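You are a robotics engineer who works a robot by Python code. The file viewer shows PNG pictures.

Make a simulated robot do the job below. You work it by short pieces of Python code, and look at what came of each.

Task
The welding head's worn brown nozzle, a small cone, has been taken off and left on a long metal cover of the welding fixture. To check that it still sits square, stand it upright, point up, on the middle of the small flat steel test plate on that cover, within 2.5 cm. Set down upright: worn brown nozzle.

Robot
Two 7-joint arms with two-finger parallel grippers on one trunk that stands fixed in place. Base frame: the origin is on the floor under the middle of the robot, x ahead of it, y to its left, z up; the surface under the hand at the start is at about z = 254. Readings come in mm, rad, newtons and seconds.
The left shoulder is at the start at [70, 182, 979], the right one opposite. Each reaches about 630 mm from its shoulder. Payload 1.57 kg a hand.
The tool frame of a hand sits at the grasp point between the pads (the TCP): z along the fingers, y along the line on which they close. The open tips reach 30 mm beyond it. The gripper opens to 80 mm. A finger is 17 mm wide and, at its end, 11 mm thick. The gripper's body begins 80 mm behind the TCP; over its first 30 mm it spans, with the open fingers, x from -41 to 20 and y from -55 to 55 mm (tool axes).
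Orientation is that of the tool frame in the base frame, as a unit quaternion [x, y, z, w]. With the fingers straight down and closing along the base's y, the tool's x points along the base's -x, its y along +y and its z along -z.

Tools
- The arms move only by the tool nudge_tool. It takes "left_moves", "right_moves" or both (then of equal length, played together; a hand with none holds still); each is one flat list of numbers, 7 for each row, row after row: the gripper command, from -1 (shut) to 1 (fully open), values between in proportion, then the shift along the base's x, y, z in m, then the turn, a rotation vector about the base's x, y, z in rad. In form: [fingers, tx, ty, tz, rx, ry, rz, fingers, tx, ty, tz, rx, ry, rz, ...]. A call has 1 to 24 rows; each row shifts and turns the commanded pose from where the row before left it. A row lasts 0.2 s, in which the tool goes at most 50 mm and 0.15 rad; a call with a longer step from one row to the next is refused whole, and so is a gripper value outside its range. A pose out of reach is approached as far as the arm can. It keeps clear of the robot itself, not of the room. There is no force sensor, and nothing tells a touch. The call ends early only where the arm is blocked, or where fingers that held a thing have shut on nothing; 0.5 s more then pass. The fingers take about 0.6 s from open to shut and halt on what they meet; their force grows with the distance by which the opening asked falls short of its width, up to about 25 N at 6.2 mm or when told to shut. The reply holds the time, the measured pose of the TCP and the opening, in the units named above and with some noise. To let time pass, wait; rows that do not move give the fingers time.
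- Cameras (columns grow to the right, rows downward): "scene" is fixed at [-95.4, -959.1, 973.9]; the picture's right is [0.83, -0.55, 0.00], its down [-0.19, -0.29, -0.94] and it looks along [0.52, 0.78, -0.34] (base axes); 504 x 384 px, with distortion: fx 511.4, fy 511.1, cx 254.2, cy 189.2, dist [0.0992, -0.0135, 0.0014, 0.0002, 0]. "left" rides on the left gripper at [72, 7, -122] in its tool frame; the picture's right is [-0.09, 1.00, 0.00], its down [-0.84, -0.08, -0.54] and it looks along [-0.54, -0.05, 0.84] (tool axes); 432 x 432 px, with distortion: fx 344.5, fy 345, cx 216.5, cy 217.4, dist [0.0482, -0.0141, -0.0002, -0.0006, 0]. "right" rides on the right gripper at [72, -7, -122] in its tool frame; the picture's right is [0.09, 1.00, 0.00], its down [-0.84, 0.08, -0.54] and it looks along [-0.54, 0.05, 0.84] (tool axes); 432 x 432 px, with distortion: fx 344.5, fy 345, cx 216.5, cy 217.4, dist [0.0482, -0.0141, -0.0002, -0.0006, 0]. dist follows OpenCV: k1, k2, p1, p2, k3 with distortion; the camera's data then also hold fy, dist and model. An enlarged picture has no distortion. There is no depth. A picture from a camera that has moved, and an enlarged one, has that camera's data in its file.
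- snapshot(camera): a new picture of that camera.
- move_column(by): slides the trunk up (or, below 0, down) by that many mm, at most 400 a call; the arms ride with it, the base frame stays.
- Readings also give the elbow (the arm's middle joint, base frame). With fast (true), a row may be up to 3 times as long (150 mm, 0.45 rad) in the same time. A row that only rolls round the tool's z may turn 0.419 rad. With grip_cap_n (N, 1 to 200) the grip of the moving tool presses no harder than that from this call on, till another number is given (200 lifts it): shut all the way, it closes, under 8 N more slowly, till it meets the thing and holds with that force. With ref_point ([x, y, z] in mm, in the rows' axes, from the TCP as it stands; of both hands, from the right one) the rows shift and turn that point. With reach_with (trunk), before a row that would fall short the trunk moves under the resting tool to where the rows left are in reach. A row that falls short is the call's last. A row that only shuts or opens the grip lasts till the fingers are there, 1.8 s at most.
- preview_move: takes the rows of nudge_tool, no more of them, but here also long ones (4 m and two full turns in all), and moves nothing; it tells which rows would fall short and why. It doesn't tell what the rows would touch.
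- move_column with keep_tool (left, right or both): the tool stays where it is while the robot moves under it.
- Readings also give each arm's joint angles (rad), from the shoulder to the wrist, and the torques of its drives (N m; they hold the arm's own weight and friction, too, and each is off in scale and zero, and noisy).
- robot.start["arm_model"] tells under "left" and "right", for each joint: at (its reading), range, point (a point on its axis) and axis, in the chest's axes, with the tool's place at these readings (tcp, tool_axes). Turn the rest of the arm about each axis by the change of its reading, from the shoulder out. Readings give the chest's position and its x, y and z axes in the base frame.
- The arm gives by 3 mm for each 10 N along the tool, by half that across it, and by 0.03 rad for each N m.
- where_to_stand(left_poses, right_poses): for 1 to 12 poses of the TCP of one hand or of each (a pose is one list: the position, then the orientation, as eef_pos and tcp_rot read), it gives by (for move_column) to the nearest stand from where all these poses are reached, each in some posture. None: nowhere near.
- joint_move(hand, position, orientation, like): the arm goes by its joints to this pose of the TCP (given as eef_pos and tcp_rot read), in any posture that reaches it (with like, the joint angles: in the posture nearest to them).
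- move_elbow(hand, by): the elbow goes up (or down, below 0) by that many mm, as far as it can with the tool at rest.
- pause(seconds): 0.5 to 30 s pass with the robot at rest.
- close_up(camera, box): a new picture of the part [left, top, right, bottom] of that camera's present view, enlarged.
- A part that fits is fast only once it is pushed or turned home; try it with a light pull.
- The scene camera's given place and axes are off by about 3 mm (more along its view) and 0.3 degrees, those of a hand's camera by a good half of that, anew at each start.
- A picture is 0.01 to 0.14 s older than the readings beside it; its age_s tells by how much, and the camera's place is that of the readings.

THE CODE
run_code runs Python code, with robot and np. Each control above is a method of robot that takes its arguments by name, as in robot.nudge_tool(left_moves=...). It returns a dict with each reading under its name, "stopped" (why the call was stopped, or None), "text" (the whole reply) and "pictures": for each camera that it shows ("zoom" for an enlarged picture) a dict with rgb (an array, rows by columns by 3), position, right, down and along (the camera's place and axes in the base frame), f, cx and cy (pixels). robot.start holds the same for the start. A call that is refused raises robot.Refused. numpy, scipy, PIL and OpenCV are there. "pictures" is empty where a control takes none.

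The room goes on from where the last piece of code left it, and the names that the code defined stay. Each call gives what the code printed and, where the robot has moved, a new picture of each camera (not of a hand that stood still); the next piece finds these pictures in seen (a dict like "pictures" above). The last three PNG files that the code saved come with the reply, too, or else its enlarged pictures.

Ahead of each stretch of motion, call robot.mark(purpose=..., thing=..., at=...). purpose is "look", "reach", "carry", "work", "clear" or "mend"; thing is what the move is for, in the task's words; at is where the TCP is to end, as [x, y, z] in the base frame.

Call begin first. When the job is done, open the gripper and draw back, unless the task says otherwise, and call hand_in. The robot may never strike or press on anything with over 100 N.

Request:
begin()

```text
The code runs in /workdir/runs/start0.
time: 0.0
left_eef_pos: [276.7, -30.8, 881.7]
left_tcp_rot: [-0.001, 1.0, 0.001, 0.0]
left_gripper_width: 79.9
left_joint angles: [1.637, -0.037, -1.117, 1.674, 1.693, -2.011, 1.754]
left_joint torques: [5.45, 0.12, 2.68, -0.36, 0.02, 0.03, -0.07]
left_elbow: [288.8, 155.1, 1002.3]
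right_eef_pos: [252.2, -267.2, 846.1]
right_tcp_rot: [-0.001, 1.0, 0.001, -0.001]
right_gripper_width: 80.2
right_joint angles: [0.962, 1.381, -0.476, 2.295, 1.827, -2.011, 0.909]
right_joint torques: [2.9, 1.73, 1.75, -0.24, 0.0, 0.03, -0.03]
right_elbow: [123.8, -393.6, 965.8]
trunk travel left (down, up): [-617.0, 323.0]
chest position: [2.2, -1.0, 980.8]
chest axes: [[1.0, 0.0004, -0.002], [-0.0004, 1.0, 0.0018], [0.002, -0.0018, 1.0]]
at 0 s; pictures: scene, right, left
```

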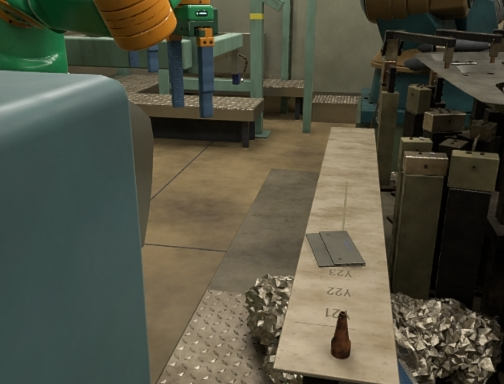

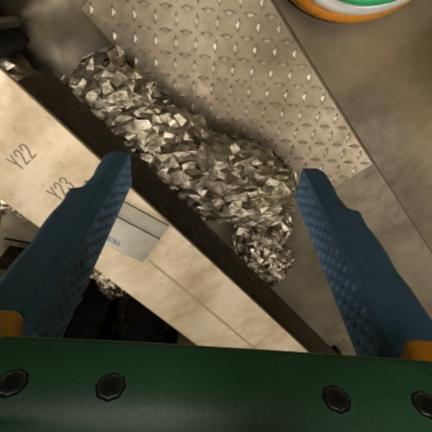

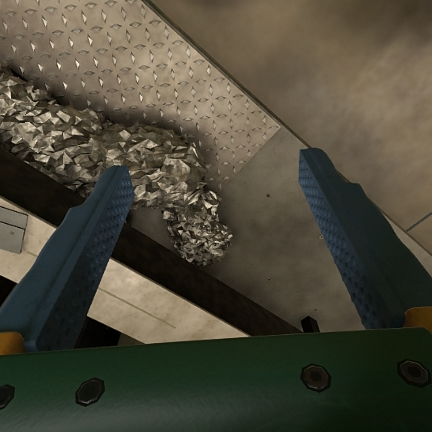

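```python
import json
print(robot.start.keys())
for c,p in robot.start['pictures'].items():
    print(c,{k:v for k,v in p.items() if k!='rgb'})
print(robot.start['arm_model'])
from PIL import Image
a=robot.close_up(camera='scene',box=[300,295,384,370]); 
b=robot.close_up(camera='scene',box=[290,215,380,285]); 
c=robot.close_up(camera='right',box=[80,180,200,300]);
Z={}
for n,r in zip('abc',(a,b,c)):
    p=r['pictures']['zoom']; Z[n]=p
    print({k:v for k,v in p.items() if k!='rgb'},p['rgb'].shape)
    Image.fromarray(p['rgb']).save(n+'.png')
```

```text
dict_keys(['stopped', 'text', 'time', 'left_eef_pos', 'left_tcp_rot', 'left_gripper_width', 'left_joint angles', 'left_joint torques', 'left_elbow', 'right_eef_pos', 'right_tcp_rot', 'right_gripper_width', 'right_joint angles', 'right_joint torques', 'right_elbow', 'trunk travel left (down, up)', 'chest position', 'chest axes', 'pictures', 'arm_model'])
scene {'position': array([ -95.4, -959.1,  973.9]), 'right': array([ 0.8347, -0.5507,  0.    ]), 'down': array([-0.1886, -0.2858, -0.9395]), 'along': array([ 0.5174,  0.7842, -0.3424]), 'f': 511.4, 'cx': 254.2, 'cy': 189.2, 'fy': 511.1, 'dist': array([ 0.0992, -0.0135,  0.0014,  0.0002,  0.    ]), 'model': 'radial', 'age_s': 0.116}
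right {'position': array([ 182.2, -273.8,  968.7]), 'right': array([-9.450e-02,  9.955e-01,  5.000e-04]), 'down': array([0.8372, 0.0792, 0.5412]), 'along': array([ 0.5388,  0.0514, -0.8409]), 'f': 344.5, 'cx': 216.5, 'cy': 217.4, 'fy': 345.0, 'dist': array([ 0.0482, -0.0141, -0.0002, -0.0006,  0.    ]), 'model': 'radial', 'age_s': 0.126}
left {'position': array([ 204.8,  -22.9, 1003.1]), 'right': array([0.0902, 0.9959, 0.0015]), 'down': array([ 0.8383, -0.0767,  0.5398]), 'along': array([ 0.5377, -0.0474, -0.8418]), 'f': 344.5, 'cx': 216.5, 'cy': 217.4, 'fy': 345.0, 'dist': array([ 0.0482, -0.0141, -0.0002, -0.0006,  0.    ]), 'model': 'radial', 'age_s': 0.108}
{'left': {'at': [1.63747, -0.037, -1.11719, 1.67412, 1.69314, -2.01062, 1.75475], 'range': [[-1.15192, 2.96706], [-0.40143, 2.56563], [-2.56563, 2.56563], [0.03491, 2.51327], [-2.86234, 2.86234], [-2.00713, 2.00713], [-3.00197, 3.00197]], 'point': [[68.0, 131.5, -0.3], [68.0, 183.8, -0.4], [133.4, 181.4, 4.1], [284.4, 155.6, 24.4], [295.7, 95.4, 54.5], [273.0, -26.5, 113.0], [273.2, -26.6, 58.0]], 'axis': [[0.0, -1.0, 0.0018], [-0.0687, 0.0018, 0.9976], [-0.997, 0.0368, -0.0687], [0.0456, -0.4395, -0.8971], [0.1657, 0.8889, -0.4271], [-0.9833, 0.1818, -0.0031], [-0.0028, 0.0019, 1.0]], 'slides': [False, False, False, False, False, False, False], 'tcp': [273.6, -26.9, -97.0], 'tool_axes': [[-1.0, -0.0011, -0.0028], [-0.0011, 1.0, -0.0019], [0.0028, -0.0019, -1.0]]}, 'right': {'at': [0.96237, 1.38038, -0.47682, 2.29511, 1.82753, -2.01062, 0.90914], 'range': [[-1.15192, 2.96706], [-0.40143, 2.56563], [-2.56563, 2.56563], [0.03491, 2.51327], [-2.86234, 2.86234], [-2.00713, 2.00713], [-3.00197, 3.00197]], 'point': [[68.0, -128.0, 0.2], [68.0, -180.3, 0.3], [78.2, -244.6, -6.7], [121.6, -392.8, -12.3], [172.9, -361.8, 20.3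], [248.8, -263.6, 78.5], [249.0, -263.7, 23.5]], 'axis': [[0.0, -1.0, 0.0018], [-0.5699, -0.0015, -0.8217], [0.1555, -0.9821, -0.1061], [-0.4553, -0.1665, 0.8746], [0.5535, 0.7165, 0.4246], [0.7901, -0.613, 0.0043], [0.0027, -0.0036, -1.0]], 'slides': [False, False, False, False, False, False, False], 'tcp': [249.4, -264.3, -131.5], 'tool_axes': [[-1.0, -0.0018, -0.0027], [-0.0018, 1.0, -0.0036], [0.0027, -0.0036, -1.0]]}}
{'position': array([ -95.4, -959.1,  973.9]), 'right': array([ 0.8347, -0.5507,  0.    ]), 'down': array([-0.1886, -0.2858, -0.9395]), 'along': array([ 0.5174,  0.7842, -0.3424]), 'f': 2655.3, 'cx': -198.8, 'cy': -543.3, 'age_s': 0.116} (383, 504, 3)
{'position': array([ -95.4, -959.1,  973.9]), 'right': array([ 0.8347, -0.5507,  0.    ]), 'down': array([-0.1886, -0.2858, -0.9395]), 'along': array([ 0.5174,  0.7842, -0.3424]), 'f': 2802.5, 'cx': -188.4, 'cy': -140.2, 'age_s': 0.116} (383, 504, 3)
{'position': array([ 182.2, -273.8,  968.7]), 'right': array([-9.450e-02,  9.955e-01,  5.000e-04]), 'down': array([0.8372, 0.0792, 0.5412]), 'along': array([ 0.5388,  0.0514, -0.8409]), 'f': 1244.3, 'cx': 490.2, 'cy': 134.7, 'age_s': 0.126} (432, 432, 3)
at 0 s; pictures: a.png, b.png, c.png
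```

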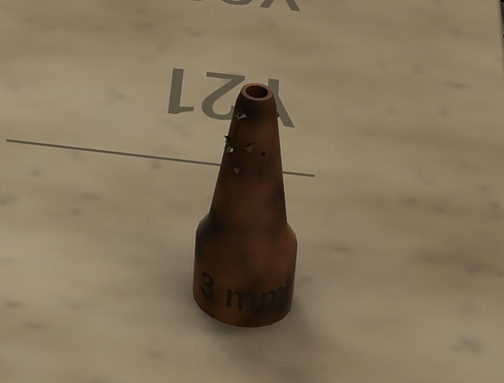

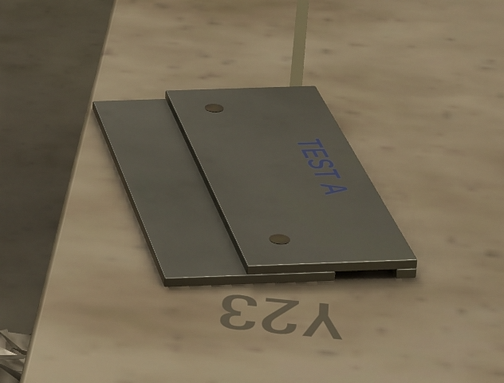

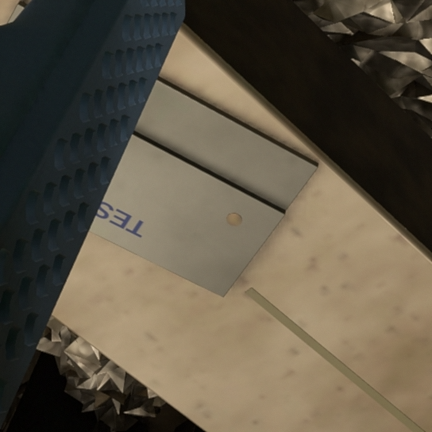

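```python
import cv2
def ray(p,uv):
    fy=p.get('fy',p['f'])
    if 'dist' in p and p['dist'] is not None:
        K=np.array([[p['f'],0,p['cx']],[0,fy,p['cy']],[0,0,1.]])
        x,y=cv2.undistortPoints(np.array([[uv]],float),K,np.array(p['dist'],float))[0,0]
    else:
        x=(uv[0]-p['cx'])/p['f']; y=(uv[1]-p['cy'])/fy
    d=np.array(p['along'])+x*np.array(p['right'])+y*np.array(p['down'])
    return np.array(p['position'],float),d/np.linalg.norm(d)
def tri(*rs):
    A=np.zeros((3,3));b=np.zeros(3)
    for o,d in rs:
        M=np.eye(3)-np.outer(d,d);A+=M;b+=M@o
    x=np.linalg.solve(A,b)
    return x,[np.linalg.norm(np.cross(x-o,d)) for o,d in rs]
def onz(p,uv,z):
    o,d=ray(p,uv);return o+d*(z-o[2])/d[2]
def proj(p,X):
    v=np.array(X,float)-p['position'];z=v@p['along'];x=v@p['right']/z;y=v@p['down']/z
    if 'dist' in p:
        k1,k2,p1,p2,k3=p['dist'];r2=x*x+y*y;s=1+k1*r2+k2*r2*r2
        x,y=x*s+2*p1*x*y+p2*(r2+2*x*x),y*s+p1*(r2+2*y*y)+2*p2*x*y
    return np.array([p['cx']+p['f']*x,p['cy']+p.get('fy',p['f'])*y])
np.set_printoptions(precision=2,suppress=True)
for u,v in [((93,101),(318,165)),((166,91),(285,212)),((316,86),(223,296)),((214,108),(234,218))]:
    print(tri(ray(Z['b'],u),ray(Z['c'],v)))
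S=robot.start['pictures']
for c in S:
    Image.fromarray(S[c]['rgb']).resize((S[c]['rgb'].shape[1]*2,S[c]['rgb'].shape[0]*2),Image.LANCZOS).save(c+'.png')
```

```text
(array([ 444.28, -312.06,  585.9 ]), [np.float64(2.211108784520019), np.float64(2.2111087845202984)])
(array([ 465.13, -323.79,  588.7 ]), [np.float64(2.071988248101115), np.float64(2.0719882481012566)])
(array([ 508.75, -347.98,  588.78]), [np.float64(1.9596569962275228), np.float64(1.9596569962274097)])
(array([ 469.32, -342.86,  589.06]), [np.float64(2.214613427530814), np.float64(2.214613427530768)])
at 0 s; pictures: scene.png, right.png, left.png
```

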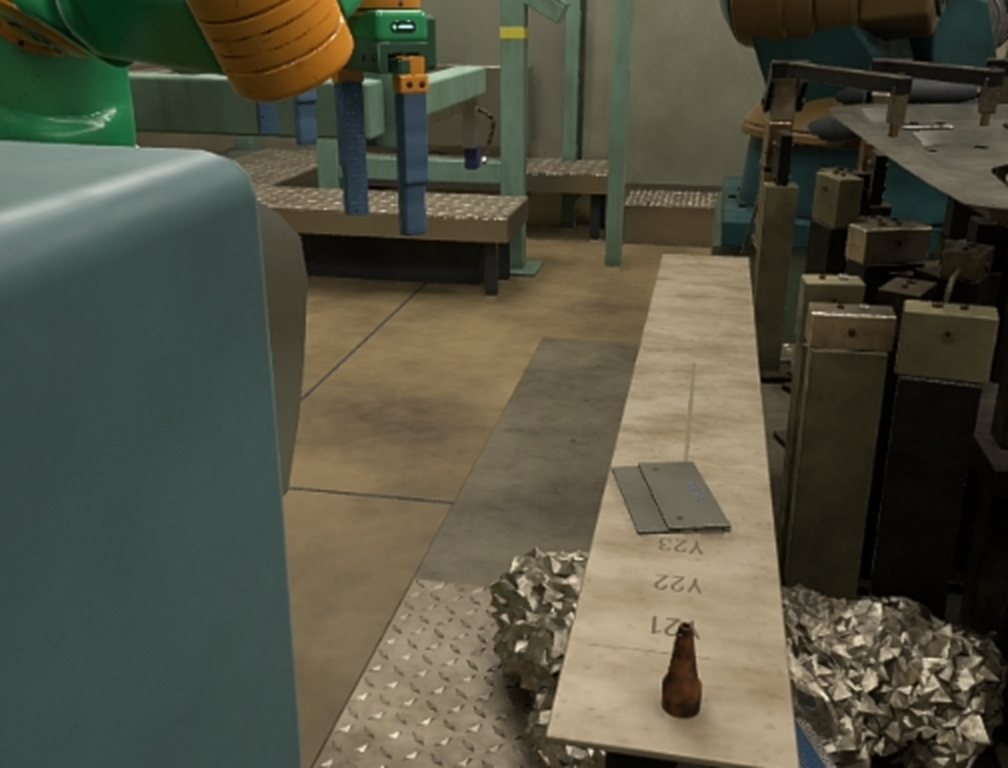

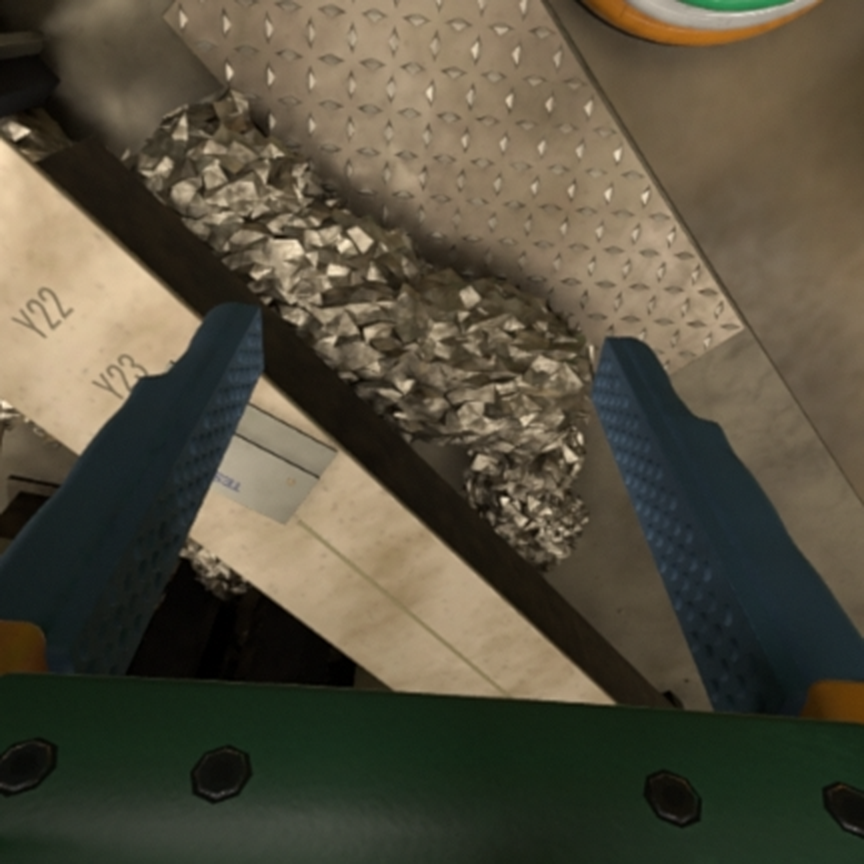

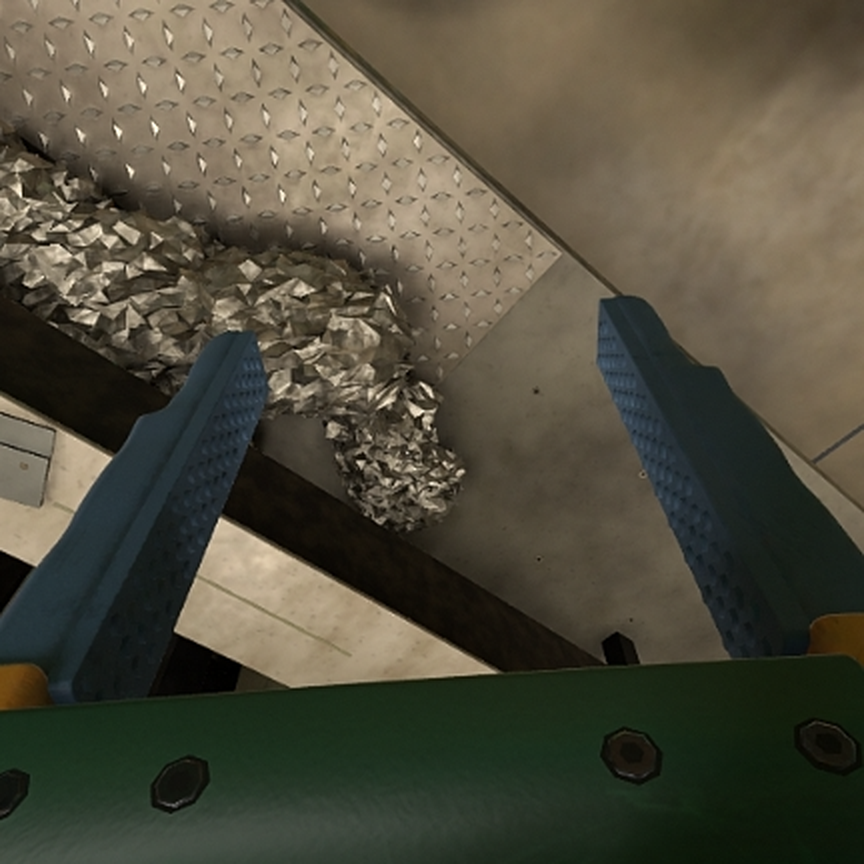

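```python
r=robot.close_up(camera='left',box=[0,190,72,262]); Z['d']=r['pictures']['zoom']; Image.fromarray(Z['d']['rgb']).resize((864,864),Image.LANCZOS).save('d.png')
for u in [(166,91),(316,86),(416,260),(247,266)]: print(onz(Z['b'],u,588.8))
for u in [(93,101),(164,278),(335,272)]: print(onz(Z['b'],u,586))
for u in [(214,108),(280,239)]: print('rivet',onz(Z['b'],u,589))
for z in (580,583,586):
    print(z,[onz(Z['a'],u,z) for u in [(193,298),(293,302),(243,327),(243,300)]])
for u in [(547,736),(797,768),(662,255),(749,257)]: print(onz(S['scene'],(u[0]/2,u[1]/2),583))
Image.fromarray(Z['a']['rgb']).crop((150,60,350,350)).resize((800,1160),Image.LANCZOS).save('a.png')
Image.fromarray(Z['b']['rgb']).resize((1008,766),Image.LANCZOS).save('b.png')
```

```text
[ 461.65 -325.39  588.8 ]
[ 505.33 -349.53  588.8 ]
[ 446.4  -454.36  588.8 ]
[ 403.3  -430.25  588.8 ]
[ 440.71 -313.63  586.  ]
[ 382.22 -418.72  586.  ]
[ 425.65 -443.08  586.  ]
rivet [ 465.8 -344.3  589. ]
rivet [ 422.19 -423.39  589.  ]
580 [array([ 262.03, -582.23,  580.  ]), array([ 280.37, -596.06,  580.  ]), array([ 264.66, -596.35,  580.  ]), array([ 271.21, -589.16,  580.  ])]
583 [array([ 259.31, -585.1 ,  583.  ]), array([ 277.51, -598.83,  583.  ]), array([ 261.92, -599.11,  583.  ]), array([ 268.42, -591.97,  583.  ])]
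586 [array([ 256.59, -587.97,  586.  ]), array([ 274.65, -601.59,  586.  ]), array([ 259.18, -601.88,  586.  ]), array([ 265.63, -594.79,  586.  ])]
[ 187.98 -569.23  583.  ]
[ 287.04 -662.4   583.  ]
[1038.23  295.82  583.  ]
[1145.51  204.97  583.  ]
at 0 s; pictures: d.png, a.png, b.png
```

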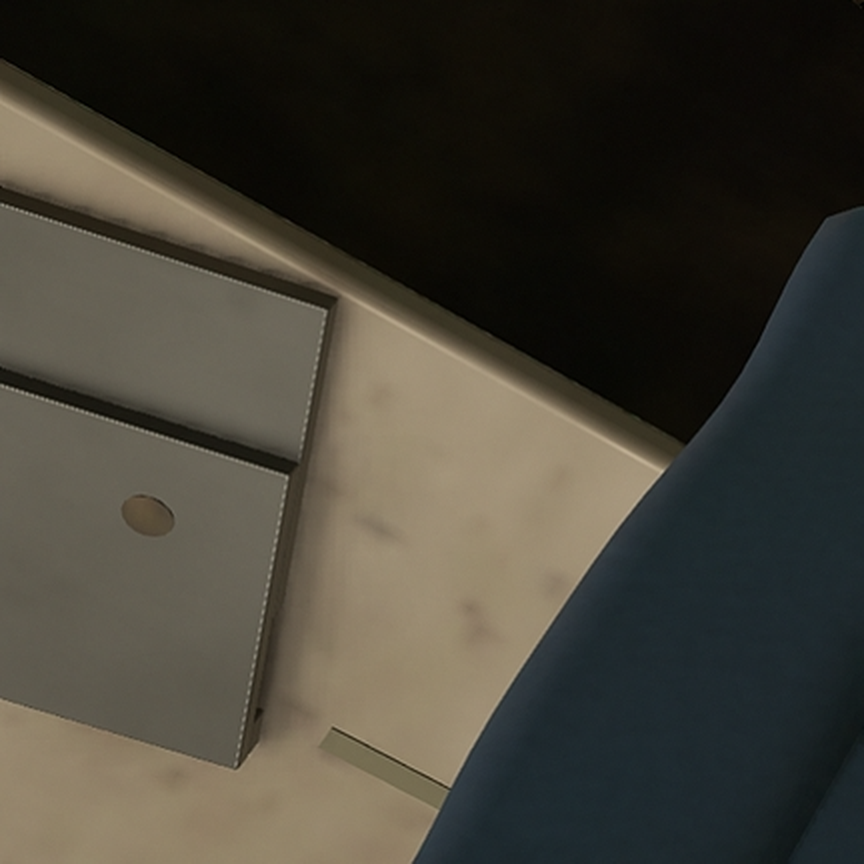

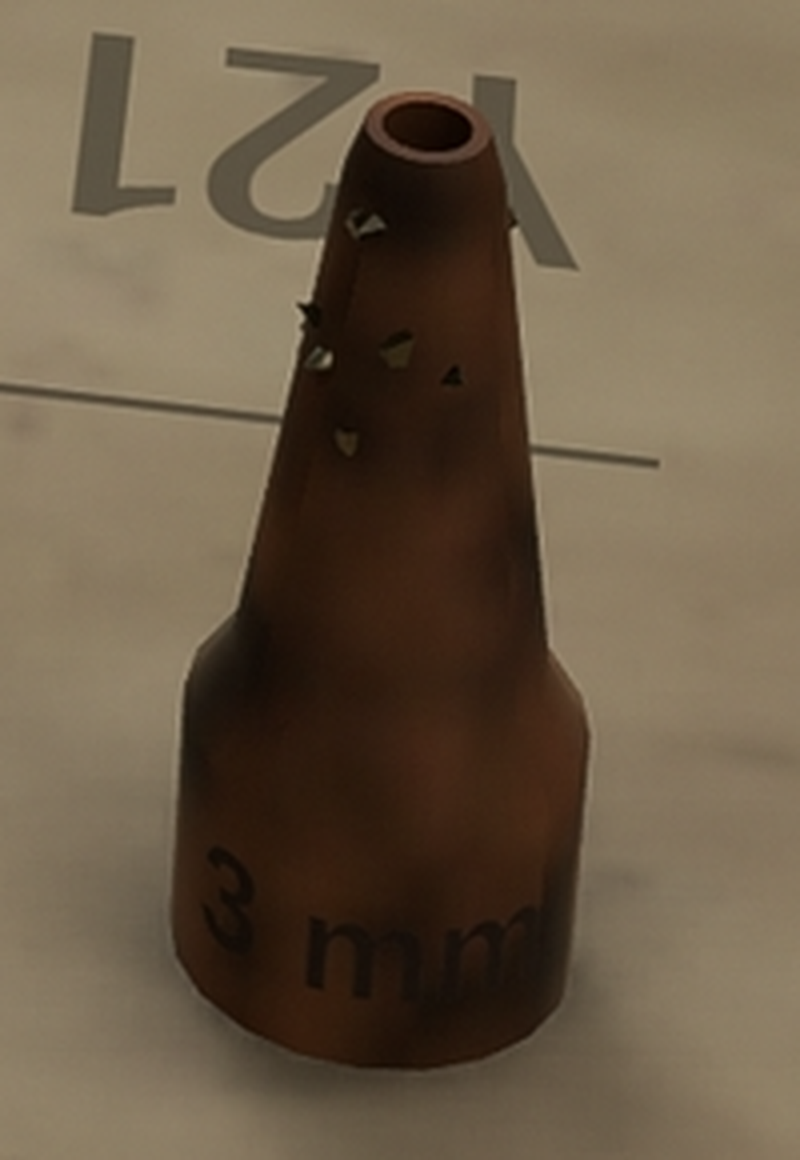

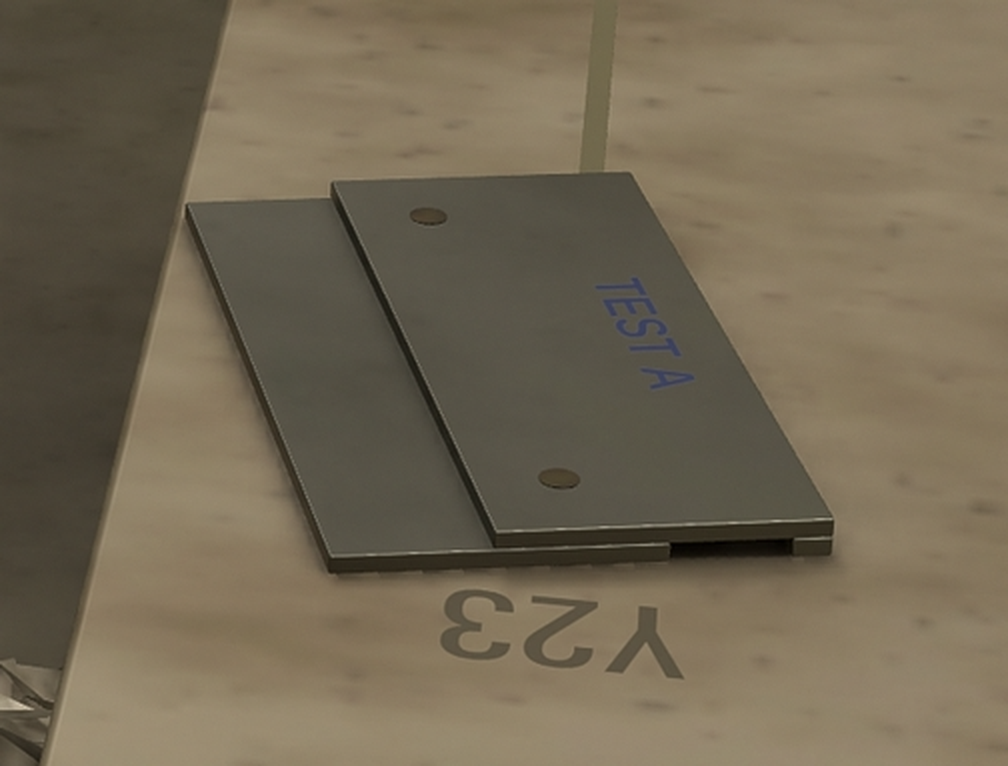

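```python
from scipy.spatial.transform import Rotation as R
for u,v,w in [((93,101.5),(318,166),(327,308)),((166,91),(285,213),(289,474)),((315.5,86),(223,296),(237,768)),((214,108),(234,218),(148,516))]:
    w=(w[0]/2-.25,w[1]/2-.25)
    print(tri(ray(Z['b'],u),ray(Z['c'],v),ray(Z['d'],w)), tri(ray(Z['c'],v),ray(Z['d'],w)))
N=np.array([268.4,-592,583])
for h in (0,10,18,20,22,25,50,55,58,60): print(h,proj(Z['a'],N+[0,0,h]))
def ori(yaw,tilt=0):
    # fingers down; tilt>0 leans fingers toward heading
    return R.from_euler('z',yaw,degrees=True)*R.from_euler('y',-tilt,degrees=True)*R.from_quat([0,1,0,0])
for yaw in (0,-20,-45,-65,-90):
  for tilt in (0,20,45):
    q=list(ori(yaw,tilt).as_quat())
    r=robot.where_to_stand(right_poses=[[271,-590,612]+q,[271,-590,690]+q,[453,-385,618]+q,[453,-385,700]+q])
    print(yaw,tilt,r['text'])
```

```text
(array([ 444.21, -312.2 ,  585.99]), [np.float64(2.3598667832665914), np.float64(2.52120412334185), np.float64(0.27600013919461563)]) (array([ 444.95, -312.44,  586.93]), [np.float64(1.3485106394505044), np.float64(1.3485106394503854)])
(array([ 465.09, -323.86,  588.87]), [np.float64(2.1622774236918203), np.float64(2.3411373266105717), np.float64(0.23947853391889065)]) (array([ 465.83, -324.13,  589.62]), [np.float64(1.2645495743279282), np.float64(1.2645495743280204)])
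(array([ 508.36, -348.  ,  588.84]), [np.float64(1.856128687136597), np.float64(2.188881295374821), np.float64(0.3481298748983077)]) (array([ 509.04, -348.26,  589.43]), [np.float64(1.2626774417189939), np.float64(1.2626774417189168)])
(array([ 469.16, -342.96,  589.18]), [np.float64(2.1958553168695185), np.float64(2.2386252396692923), np.float64(0.12239690539671501)]) (array([ 470.  , -343.29,  589.81]), [np.float64(1.1431046658088921), np.float64(1.1431046658087707)])
0 [243.07 300.02]
10 [245.56 263.65]
18 [247.58 234.26]
20 [248.08 226.87]
22 [248.59 219.46]
25 [249.36 208.32]
50 [255.83 113.97]
55 [257.14  94.78]
58 [257.94  83.2 ]
60 [258.47  75.47]
0 0 by: None
0 20 by: None
0 45 by: None
-20 0 by: None
-20 20 by: None
-20 45 by: -200.0
-45 0 by: None
-45 20 by: -100.0
-45 45 by: -100.0
-65 0 by: None
-65 20 by: -100.0
-65 45 by: -200.0
-90 0 by: None
-90 20 by: None
-90 45 by: -200.0
at 0 s; pictures: scene
```

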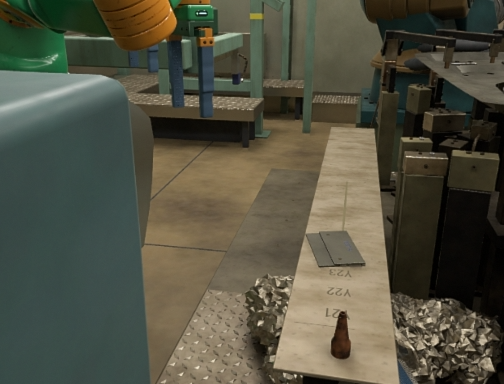

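```python
r=robot.close_up(camera='scene',box=[0,0,252,192]); Image.fromarray(r['pictures']['zoom']['rgb']).resize((1008,768),Image.LANCZOS).save('a.png');Z['e']=r['pictures']['zoom']
r=robot.close_up(camera='right',box=[0,0,144,144]); im=r['pictures']['zoom']['rgb']; Image.fromarray((255*(im/255.)**0.6).astype('uint8')).resize((864,864),Image.LANCZOS).save('b.png');Z['f']=r['pictures']['zoom']
r=robot.close_up(camera='scene',box=[80,170,360,384]); Image.fromarray(r['pictures']['zoom']['rgb']).resize((1008,768),Image.LANCZOS).save('c.png');Z['g']=r['pictures']['zoom']
```

```text
at 0 s; pictures: a.png, b.png, c.png
```

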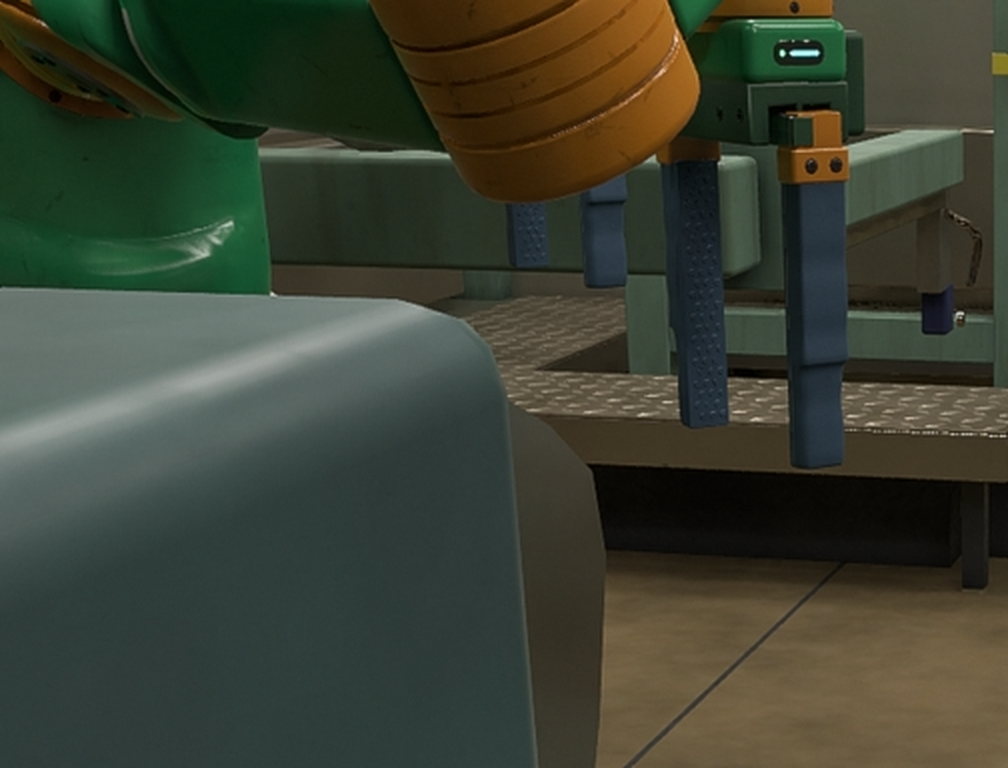

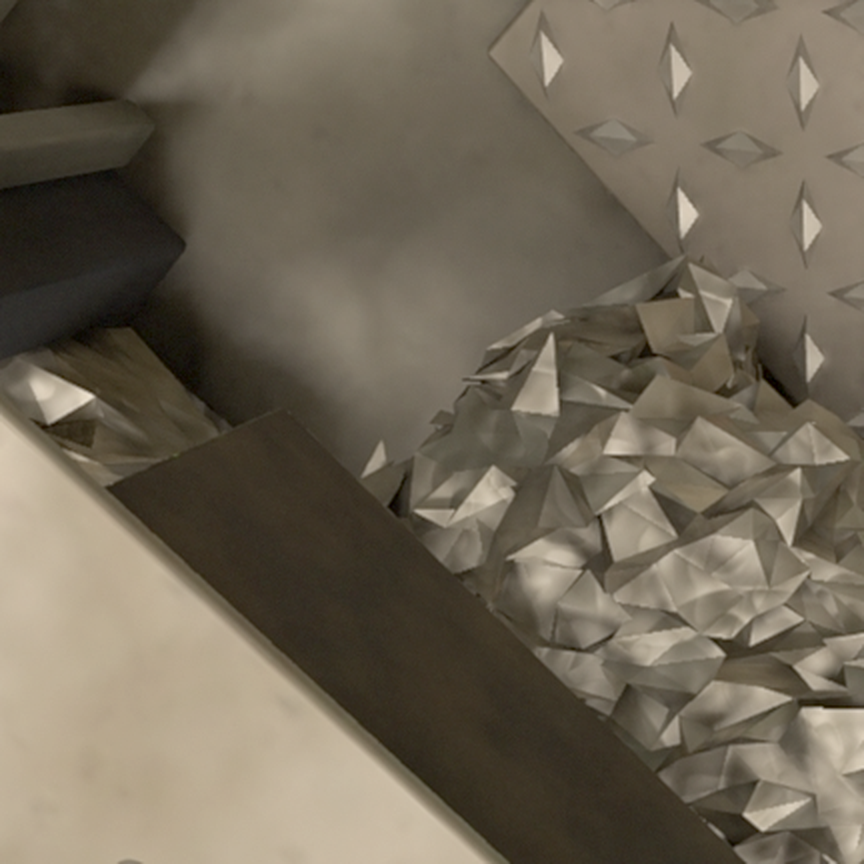

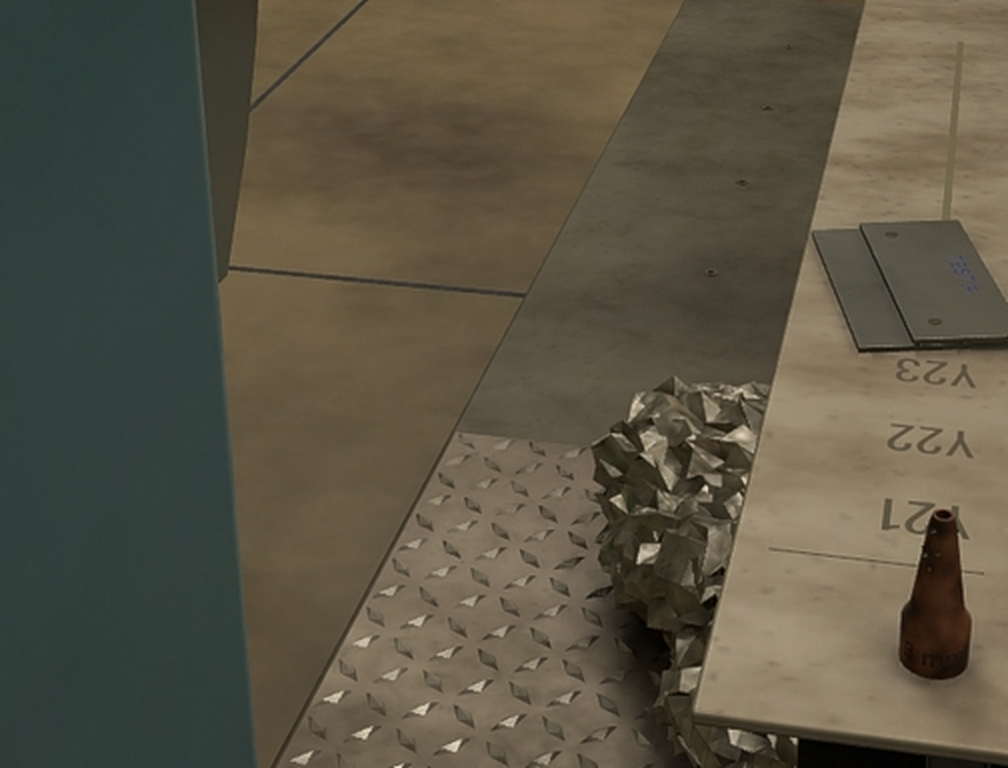

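```python
st=robot.start
cur_p=np.array(st['right_eef_pos']);cur_R=R.from_quat(st['right_tcp_rot'])
def rows_long(wps,p0,R0,g=1):
    out=[]
    for p,Rr in wps:
        out+= [g]+list((np.array(p)-p0)/1000)+list((Rr*R0.inv()).as_rotvec()); p0=np.array(p,float);R0=Rr
    return [float(x) for x in out]
N=np.array([271.5,-591,583.]); P=np.array([453,-385.5,589.])
for yaw,tilt,yaw2 in [(-62,30,-30),(-62,35,-30),(-50,30,-40),(-62,25,-30)]:
    Rg=ori(yaw,tilt);zg=Rg.apply([0,0,1]);Rp=ori(yaw2,tilt);zp=Rp.apply([0,0,1])
    G=N+[0,0,13]-25*zg; Q=P+[0,0,13]-25*zp
    r=robot.preview_move(right_moves=rows_long([(G-90*zg,Rg),(G,Rg),(G+[0,0,50],Rg),(Q+[0,0,40],Rp),(Q,Rp),(Q-100*zp,Rp)],cur_p,cur_R))
    print(yaw,tilt,G,Q,r.keys());print(r['text'])
```

```text
-62 30 [ 265.63 -579.96  617.65] [ 442.17 -379.25  623.65] dict_keys(['stopped', 'text', 'every row is in reach', 'pictures'])
every row is in reach
-62 35 [ 264.77 -578.34  616.48] [ 440.58 -378.33  622.48] dict_keys(['stopped', 'text', 'every row is in reach', 'pictures'])
every row is in reach
-50 30 [ 263.47 -581.42  617.65] [ 443.42 -377.47  623.65] dict_keys(['stopped', 'text', 'every row is in reach', 'pictures'])
every row is in reach
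-62 25 [ 266.54 -581.67  618.66] [ 443.85 -380.22  624.66] dict_keys(['stopped', 'text', 'every row is in reach', 'pictures'])
every row is in reach
at 0 s; pictures: scene
```

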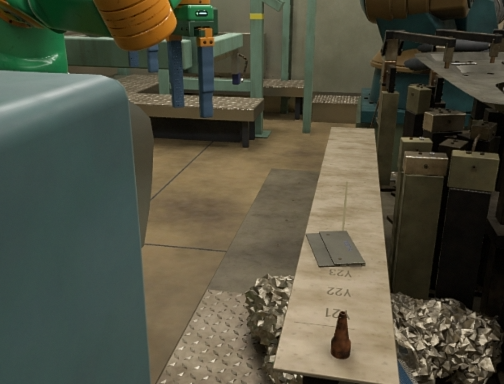

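```python
Rg=ori(-48,32);zg=Rg.apply([0,0,1])
G=N+[0,0,13]-25*zg; Q=P+[0,0,13]-25*zg
r=robot.preview_move(right_moves=rows_long([(G-85*zg,Rg),(G,Rg),(G+[0,0,50],Rg),(Q+[0,0,40],Rg),(Q,Rg),(Q-100*zg,Rg)],cur_p,cur_R));print(r['text'])
def ease(n,k=0.3):
    t=(np.arange(n)+.5)/n; v=np.minimum(1,np.minimum(t,1-t)/k); return np.cumsum(v)/v.sum()
def mkrows(ps,Rs,gs):
    out=[];p0=cur_p;R0=cur_R
    for p,Rr,g in zip(ps,Rs,gs):
        out+=[g]+list((np.array(p)-p0)/1000)+list((Rr*R0.inv()).as_rotvec());p0=np.array(p);R0=Rr
    return [float(x) for x in out]
def run(ps,Rs,gs,**kw):
    global cur_p,cur_R,last
    last=robot.nudge_tool(right_moves=mkrows(ps,Rs,gs),**kw)
    cur_p=np.array(ps[-1],float);cur_R=Rs[-1]
    print(last['text']); print('cmd',cur_p,'rot err',(R.from_quat(last['right_tcp_rot'])*cur_R.inv()).as_rotvec()*57.3)
    return last
if 'every row is in reach' in r['text']:
    pre=G-85*zg
    s=ease(13); c=pre-90*zg
    ps=[(1-u)**2*cur_p+2*u*(1-u)*(0.5*c+0.25*(cur_p+pre)+[0,0,10])+u*u*pre for u in s]
    rv=(Rg*cur_R.inv()).as_rotvec(); Rs=[R.from_rotvec(rv*u)*cur_R for u in s]
    gs=[1]*4+[0.4]*9
    print(np.array(ps))
    pv=robot.preview_move(right_moves=mkrows(ps,Rs,gs));print(pv['text'])
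    if 'every row is in reach' in pv['text']:
        robot.mark(purpose='reach',thing='worn brown nozzle',at=[float(x) for x in G])
        run(ps,Rs,gs)
```

```text
every row is in reach
[[ 251.34 -272.61  844.14]
 [ 248.87 -288.57  838.22]
 [ 245.08 -314.35  828.21]
 [ 240.47 -348.7   813.89]
 [ 236.29 -384.57  797.53]
 [ 233.11 -417.92  780.73]
 [ 230.95 -448.73  763.5 ]
 [ 229.79 -477.01  745.84]
 [ 229.65 -502.77  727.75]
 [ 230.37 -523.73  711.15]
 [ 231.39 -537.45  699.07]
 [ 232.19 -545.19  691.74]
 [ 232.5  -547.68  689.29]]
every row is in reach
time: 3.6
left_eef_pos: [276.9, -31.3, 881.6]
left_tcp_rot: [-0.001, 1.0, 0.002, 0.0]
left_gripper_width: 79.9
left_joint angles: [1.637, -0.037, -1.117, 1.67, 1.693, -2.011, 1.751]
left_joint torques: [5.47, 0.14, 2.66, -0.29, 0.07, 0.04, -0.04]
left_elbow: [286.4, 153.1, 1001.9]
right_eef_pos: [231.6, -547.9, 686.8]
right_tcp_rot: [0.391, 0.878, -0.113, 0.25]
right_gripper_width: 56.0
right_joint angles: [0.993, 1.916, -1.777, 1.682, 0.993, -0.414, 1.14]
right_joint torques: [1.02, 3.52, 1.9, -0.36, -0.22, 0.26, -0.02]
right_elbow: [22.0, -397.1, 1003.5]
right joints allow a turn about the tool's z of: [2.793, -6.283]
trunk travel left (down, up): [-617.0, 323.0]
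chest position: [1.2, -2.8, 979.2]
chest axes: [[1.0, 0.0, -0.0015], [0.0, 1.0, 0.0025], [0.0015, -0.0025, 1.0]]
cmd [ 232.5  -547.68  689.29] rot err [-0.01  0.22 -0.06]
at 4 s; pictures: scene, right
```

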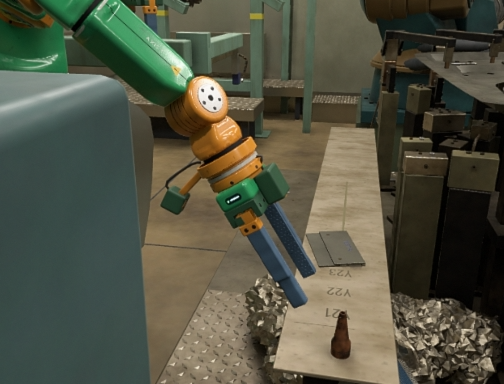

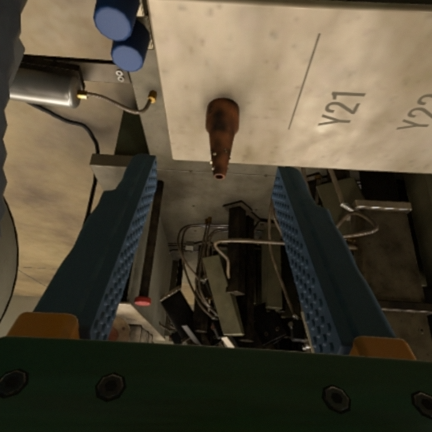

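```python
r=robot.close_up(camera='right',box=[172,88,272,188]); Z['h']=r['pictures']['zoom']; Image.fromarray(Z['h']['rgb']).resize((864,864),Image.LANCZOS).save('a.png')
r=robot.close_up(camera='scene',box=[240,240,408,368]); Z['i']=r['pictures']['zoom']; Image.fromarray(Z['i']['rgb']).resize((1008,768),Image.LANCZOS).save('b.png')
print(Z['i']['rgb'].shape)
for h in (0,18,56): print(proj(Z['h'],N+[0,0,h])*2)
```

```text
(383, 504, 3)
[388.78 190.68]
[376.94 367.86]
[349.12 783.87]
at 4 s; pictures: a.png, b.png
```

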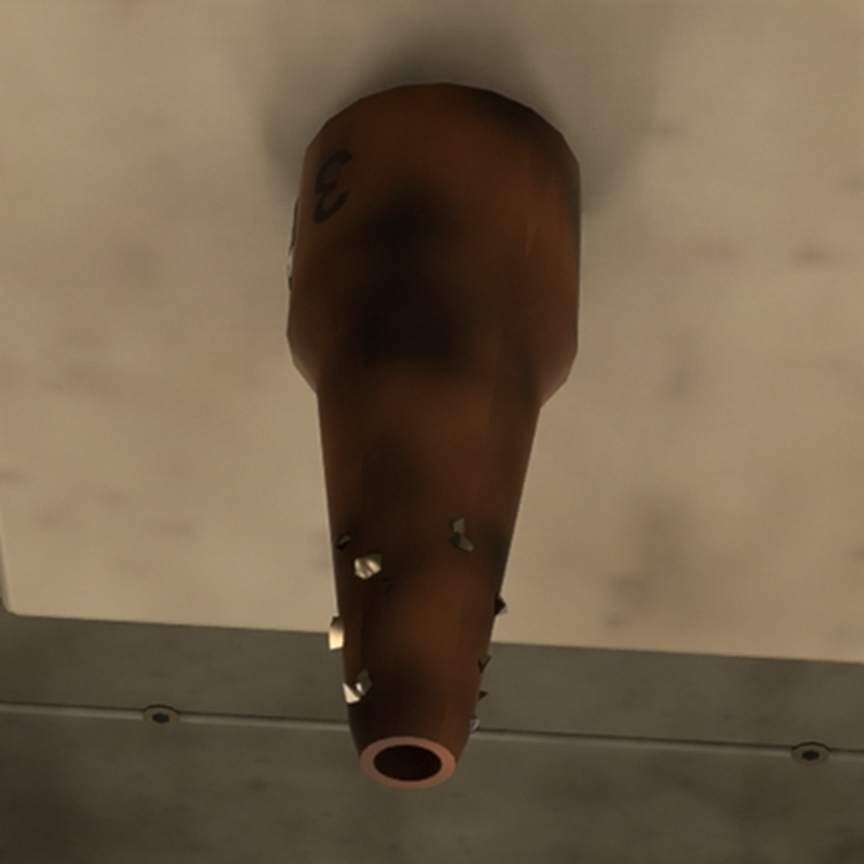

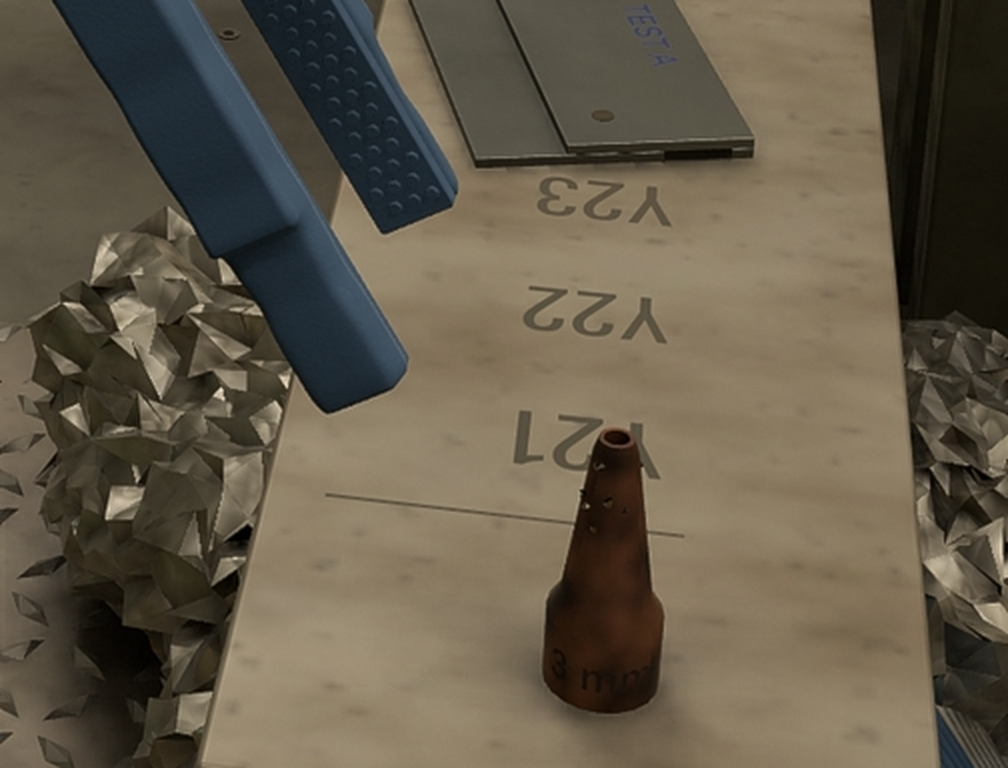

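```python
tip=tri(ray(Z['h'],(203.8,380.8)),ray(Z['a'],(256.6,91.4)));base=tri(ray(Z['h'],(220.3,88)),ray(Z['a'],(243,299.5)))
print(tip,base)
mp=np.array(last['right_eef_pos']);mR=R.from_quat(last['right_tcp_rot'])
for x in (8.5,-8.5):
  for y in (28,-28,-39):
    X=mp+mR.apply([x,y,30]);print(x,y,X,proj(Z['i'],X)*2,proj(seen['right'],X))
im=cv2.resize(Z['h']['rgb'],(864,864));im2=cv2.resize(Z['i']['rgb'],(1008,766))
B=base[0]
for h,rr in ((0,11.5),(18,11.5)):
  for a in np.linspace(0,6.28,40):
    X=B+[rr*np.cos(a),rr*np.sin(a),h]
    cv2.circle(im,tuple(int(v) for v in proj(Z['h'],X)*2),2,(0,255,0),-1);cv2.circle(im2,tuple(int(v) for v in proj(Z['i'],X)*2),1,(0,255,0),-1)
Image.fromarray(im).save('a.png');Image.fromarray(im2).save('b.png')
r=robot.close_up(camera='right',box=[116,80,316,280]); Z['j']=r['pictures']['zoom']; im=cv2.resize(Z['j']['rgb'],(864,864))
for x in (8.5,-8.5):
  for y in (28,-28):
    cv2.circle(im,tuple(int(v) for v in proj(Z['j'],mp+mR.apply([x,y,30]))*2),3,(255,0,0),-1)
Image.fromarray(im).save('c.png')
```

```text
(array([ 273.23, -587.78,  636.12]), [np.float64(1.3223020489372455), np.float64(1.3223020489374497)]) (array([ 273.44, -588.17,  579.93]), [np.float64(1.5035791033451396), np.float64(1.5035791033450714)])
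8.5 28 [ 258.12 -535.65  656.75] [393.13 243.54] [273.97 160.14]
8.5 -28 [ 216.47 -573.08  656.92] [343.93 391.76] [155.59 149.82]
8.5 -39 [ 208.29 -580.44  656.95] [333.22 424.03] [131.73 147.66]
-8.5 28 [ 267.79 -546.38  665.73] [466.49 213.2 ] [267.79 191.64]
-8.5 -28 [ 226.14 -583.8   665.89] [423.33 360.39] [155.79 182.42]
-8.5 -39 [ 217.96 -591.16  665.92] [413.92 392.47] [133.24 180.53]
at 4 s; pictures: a.png, b.png, c.png
```

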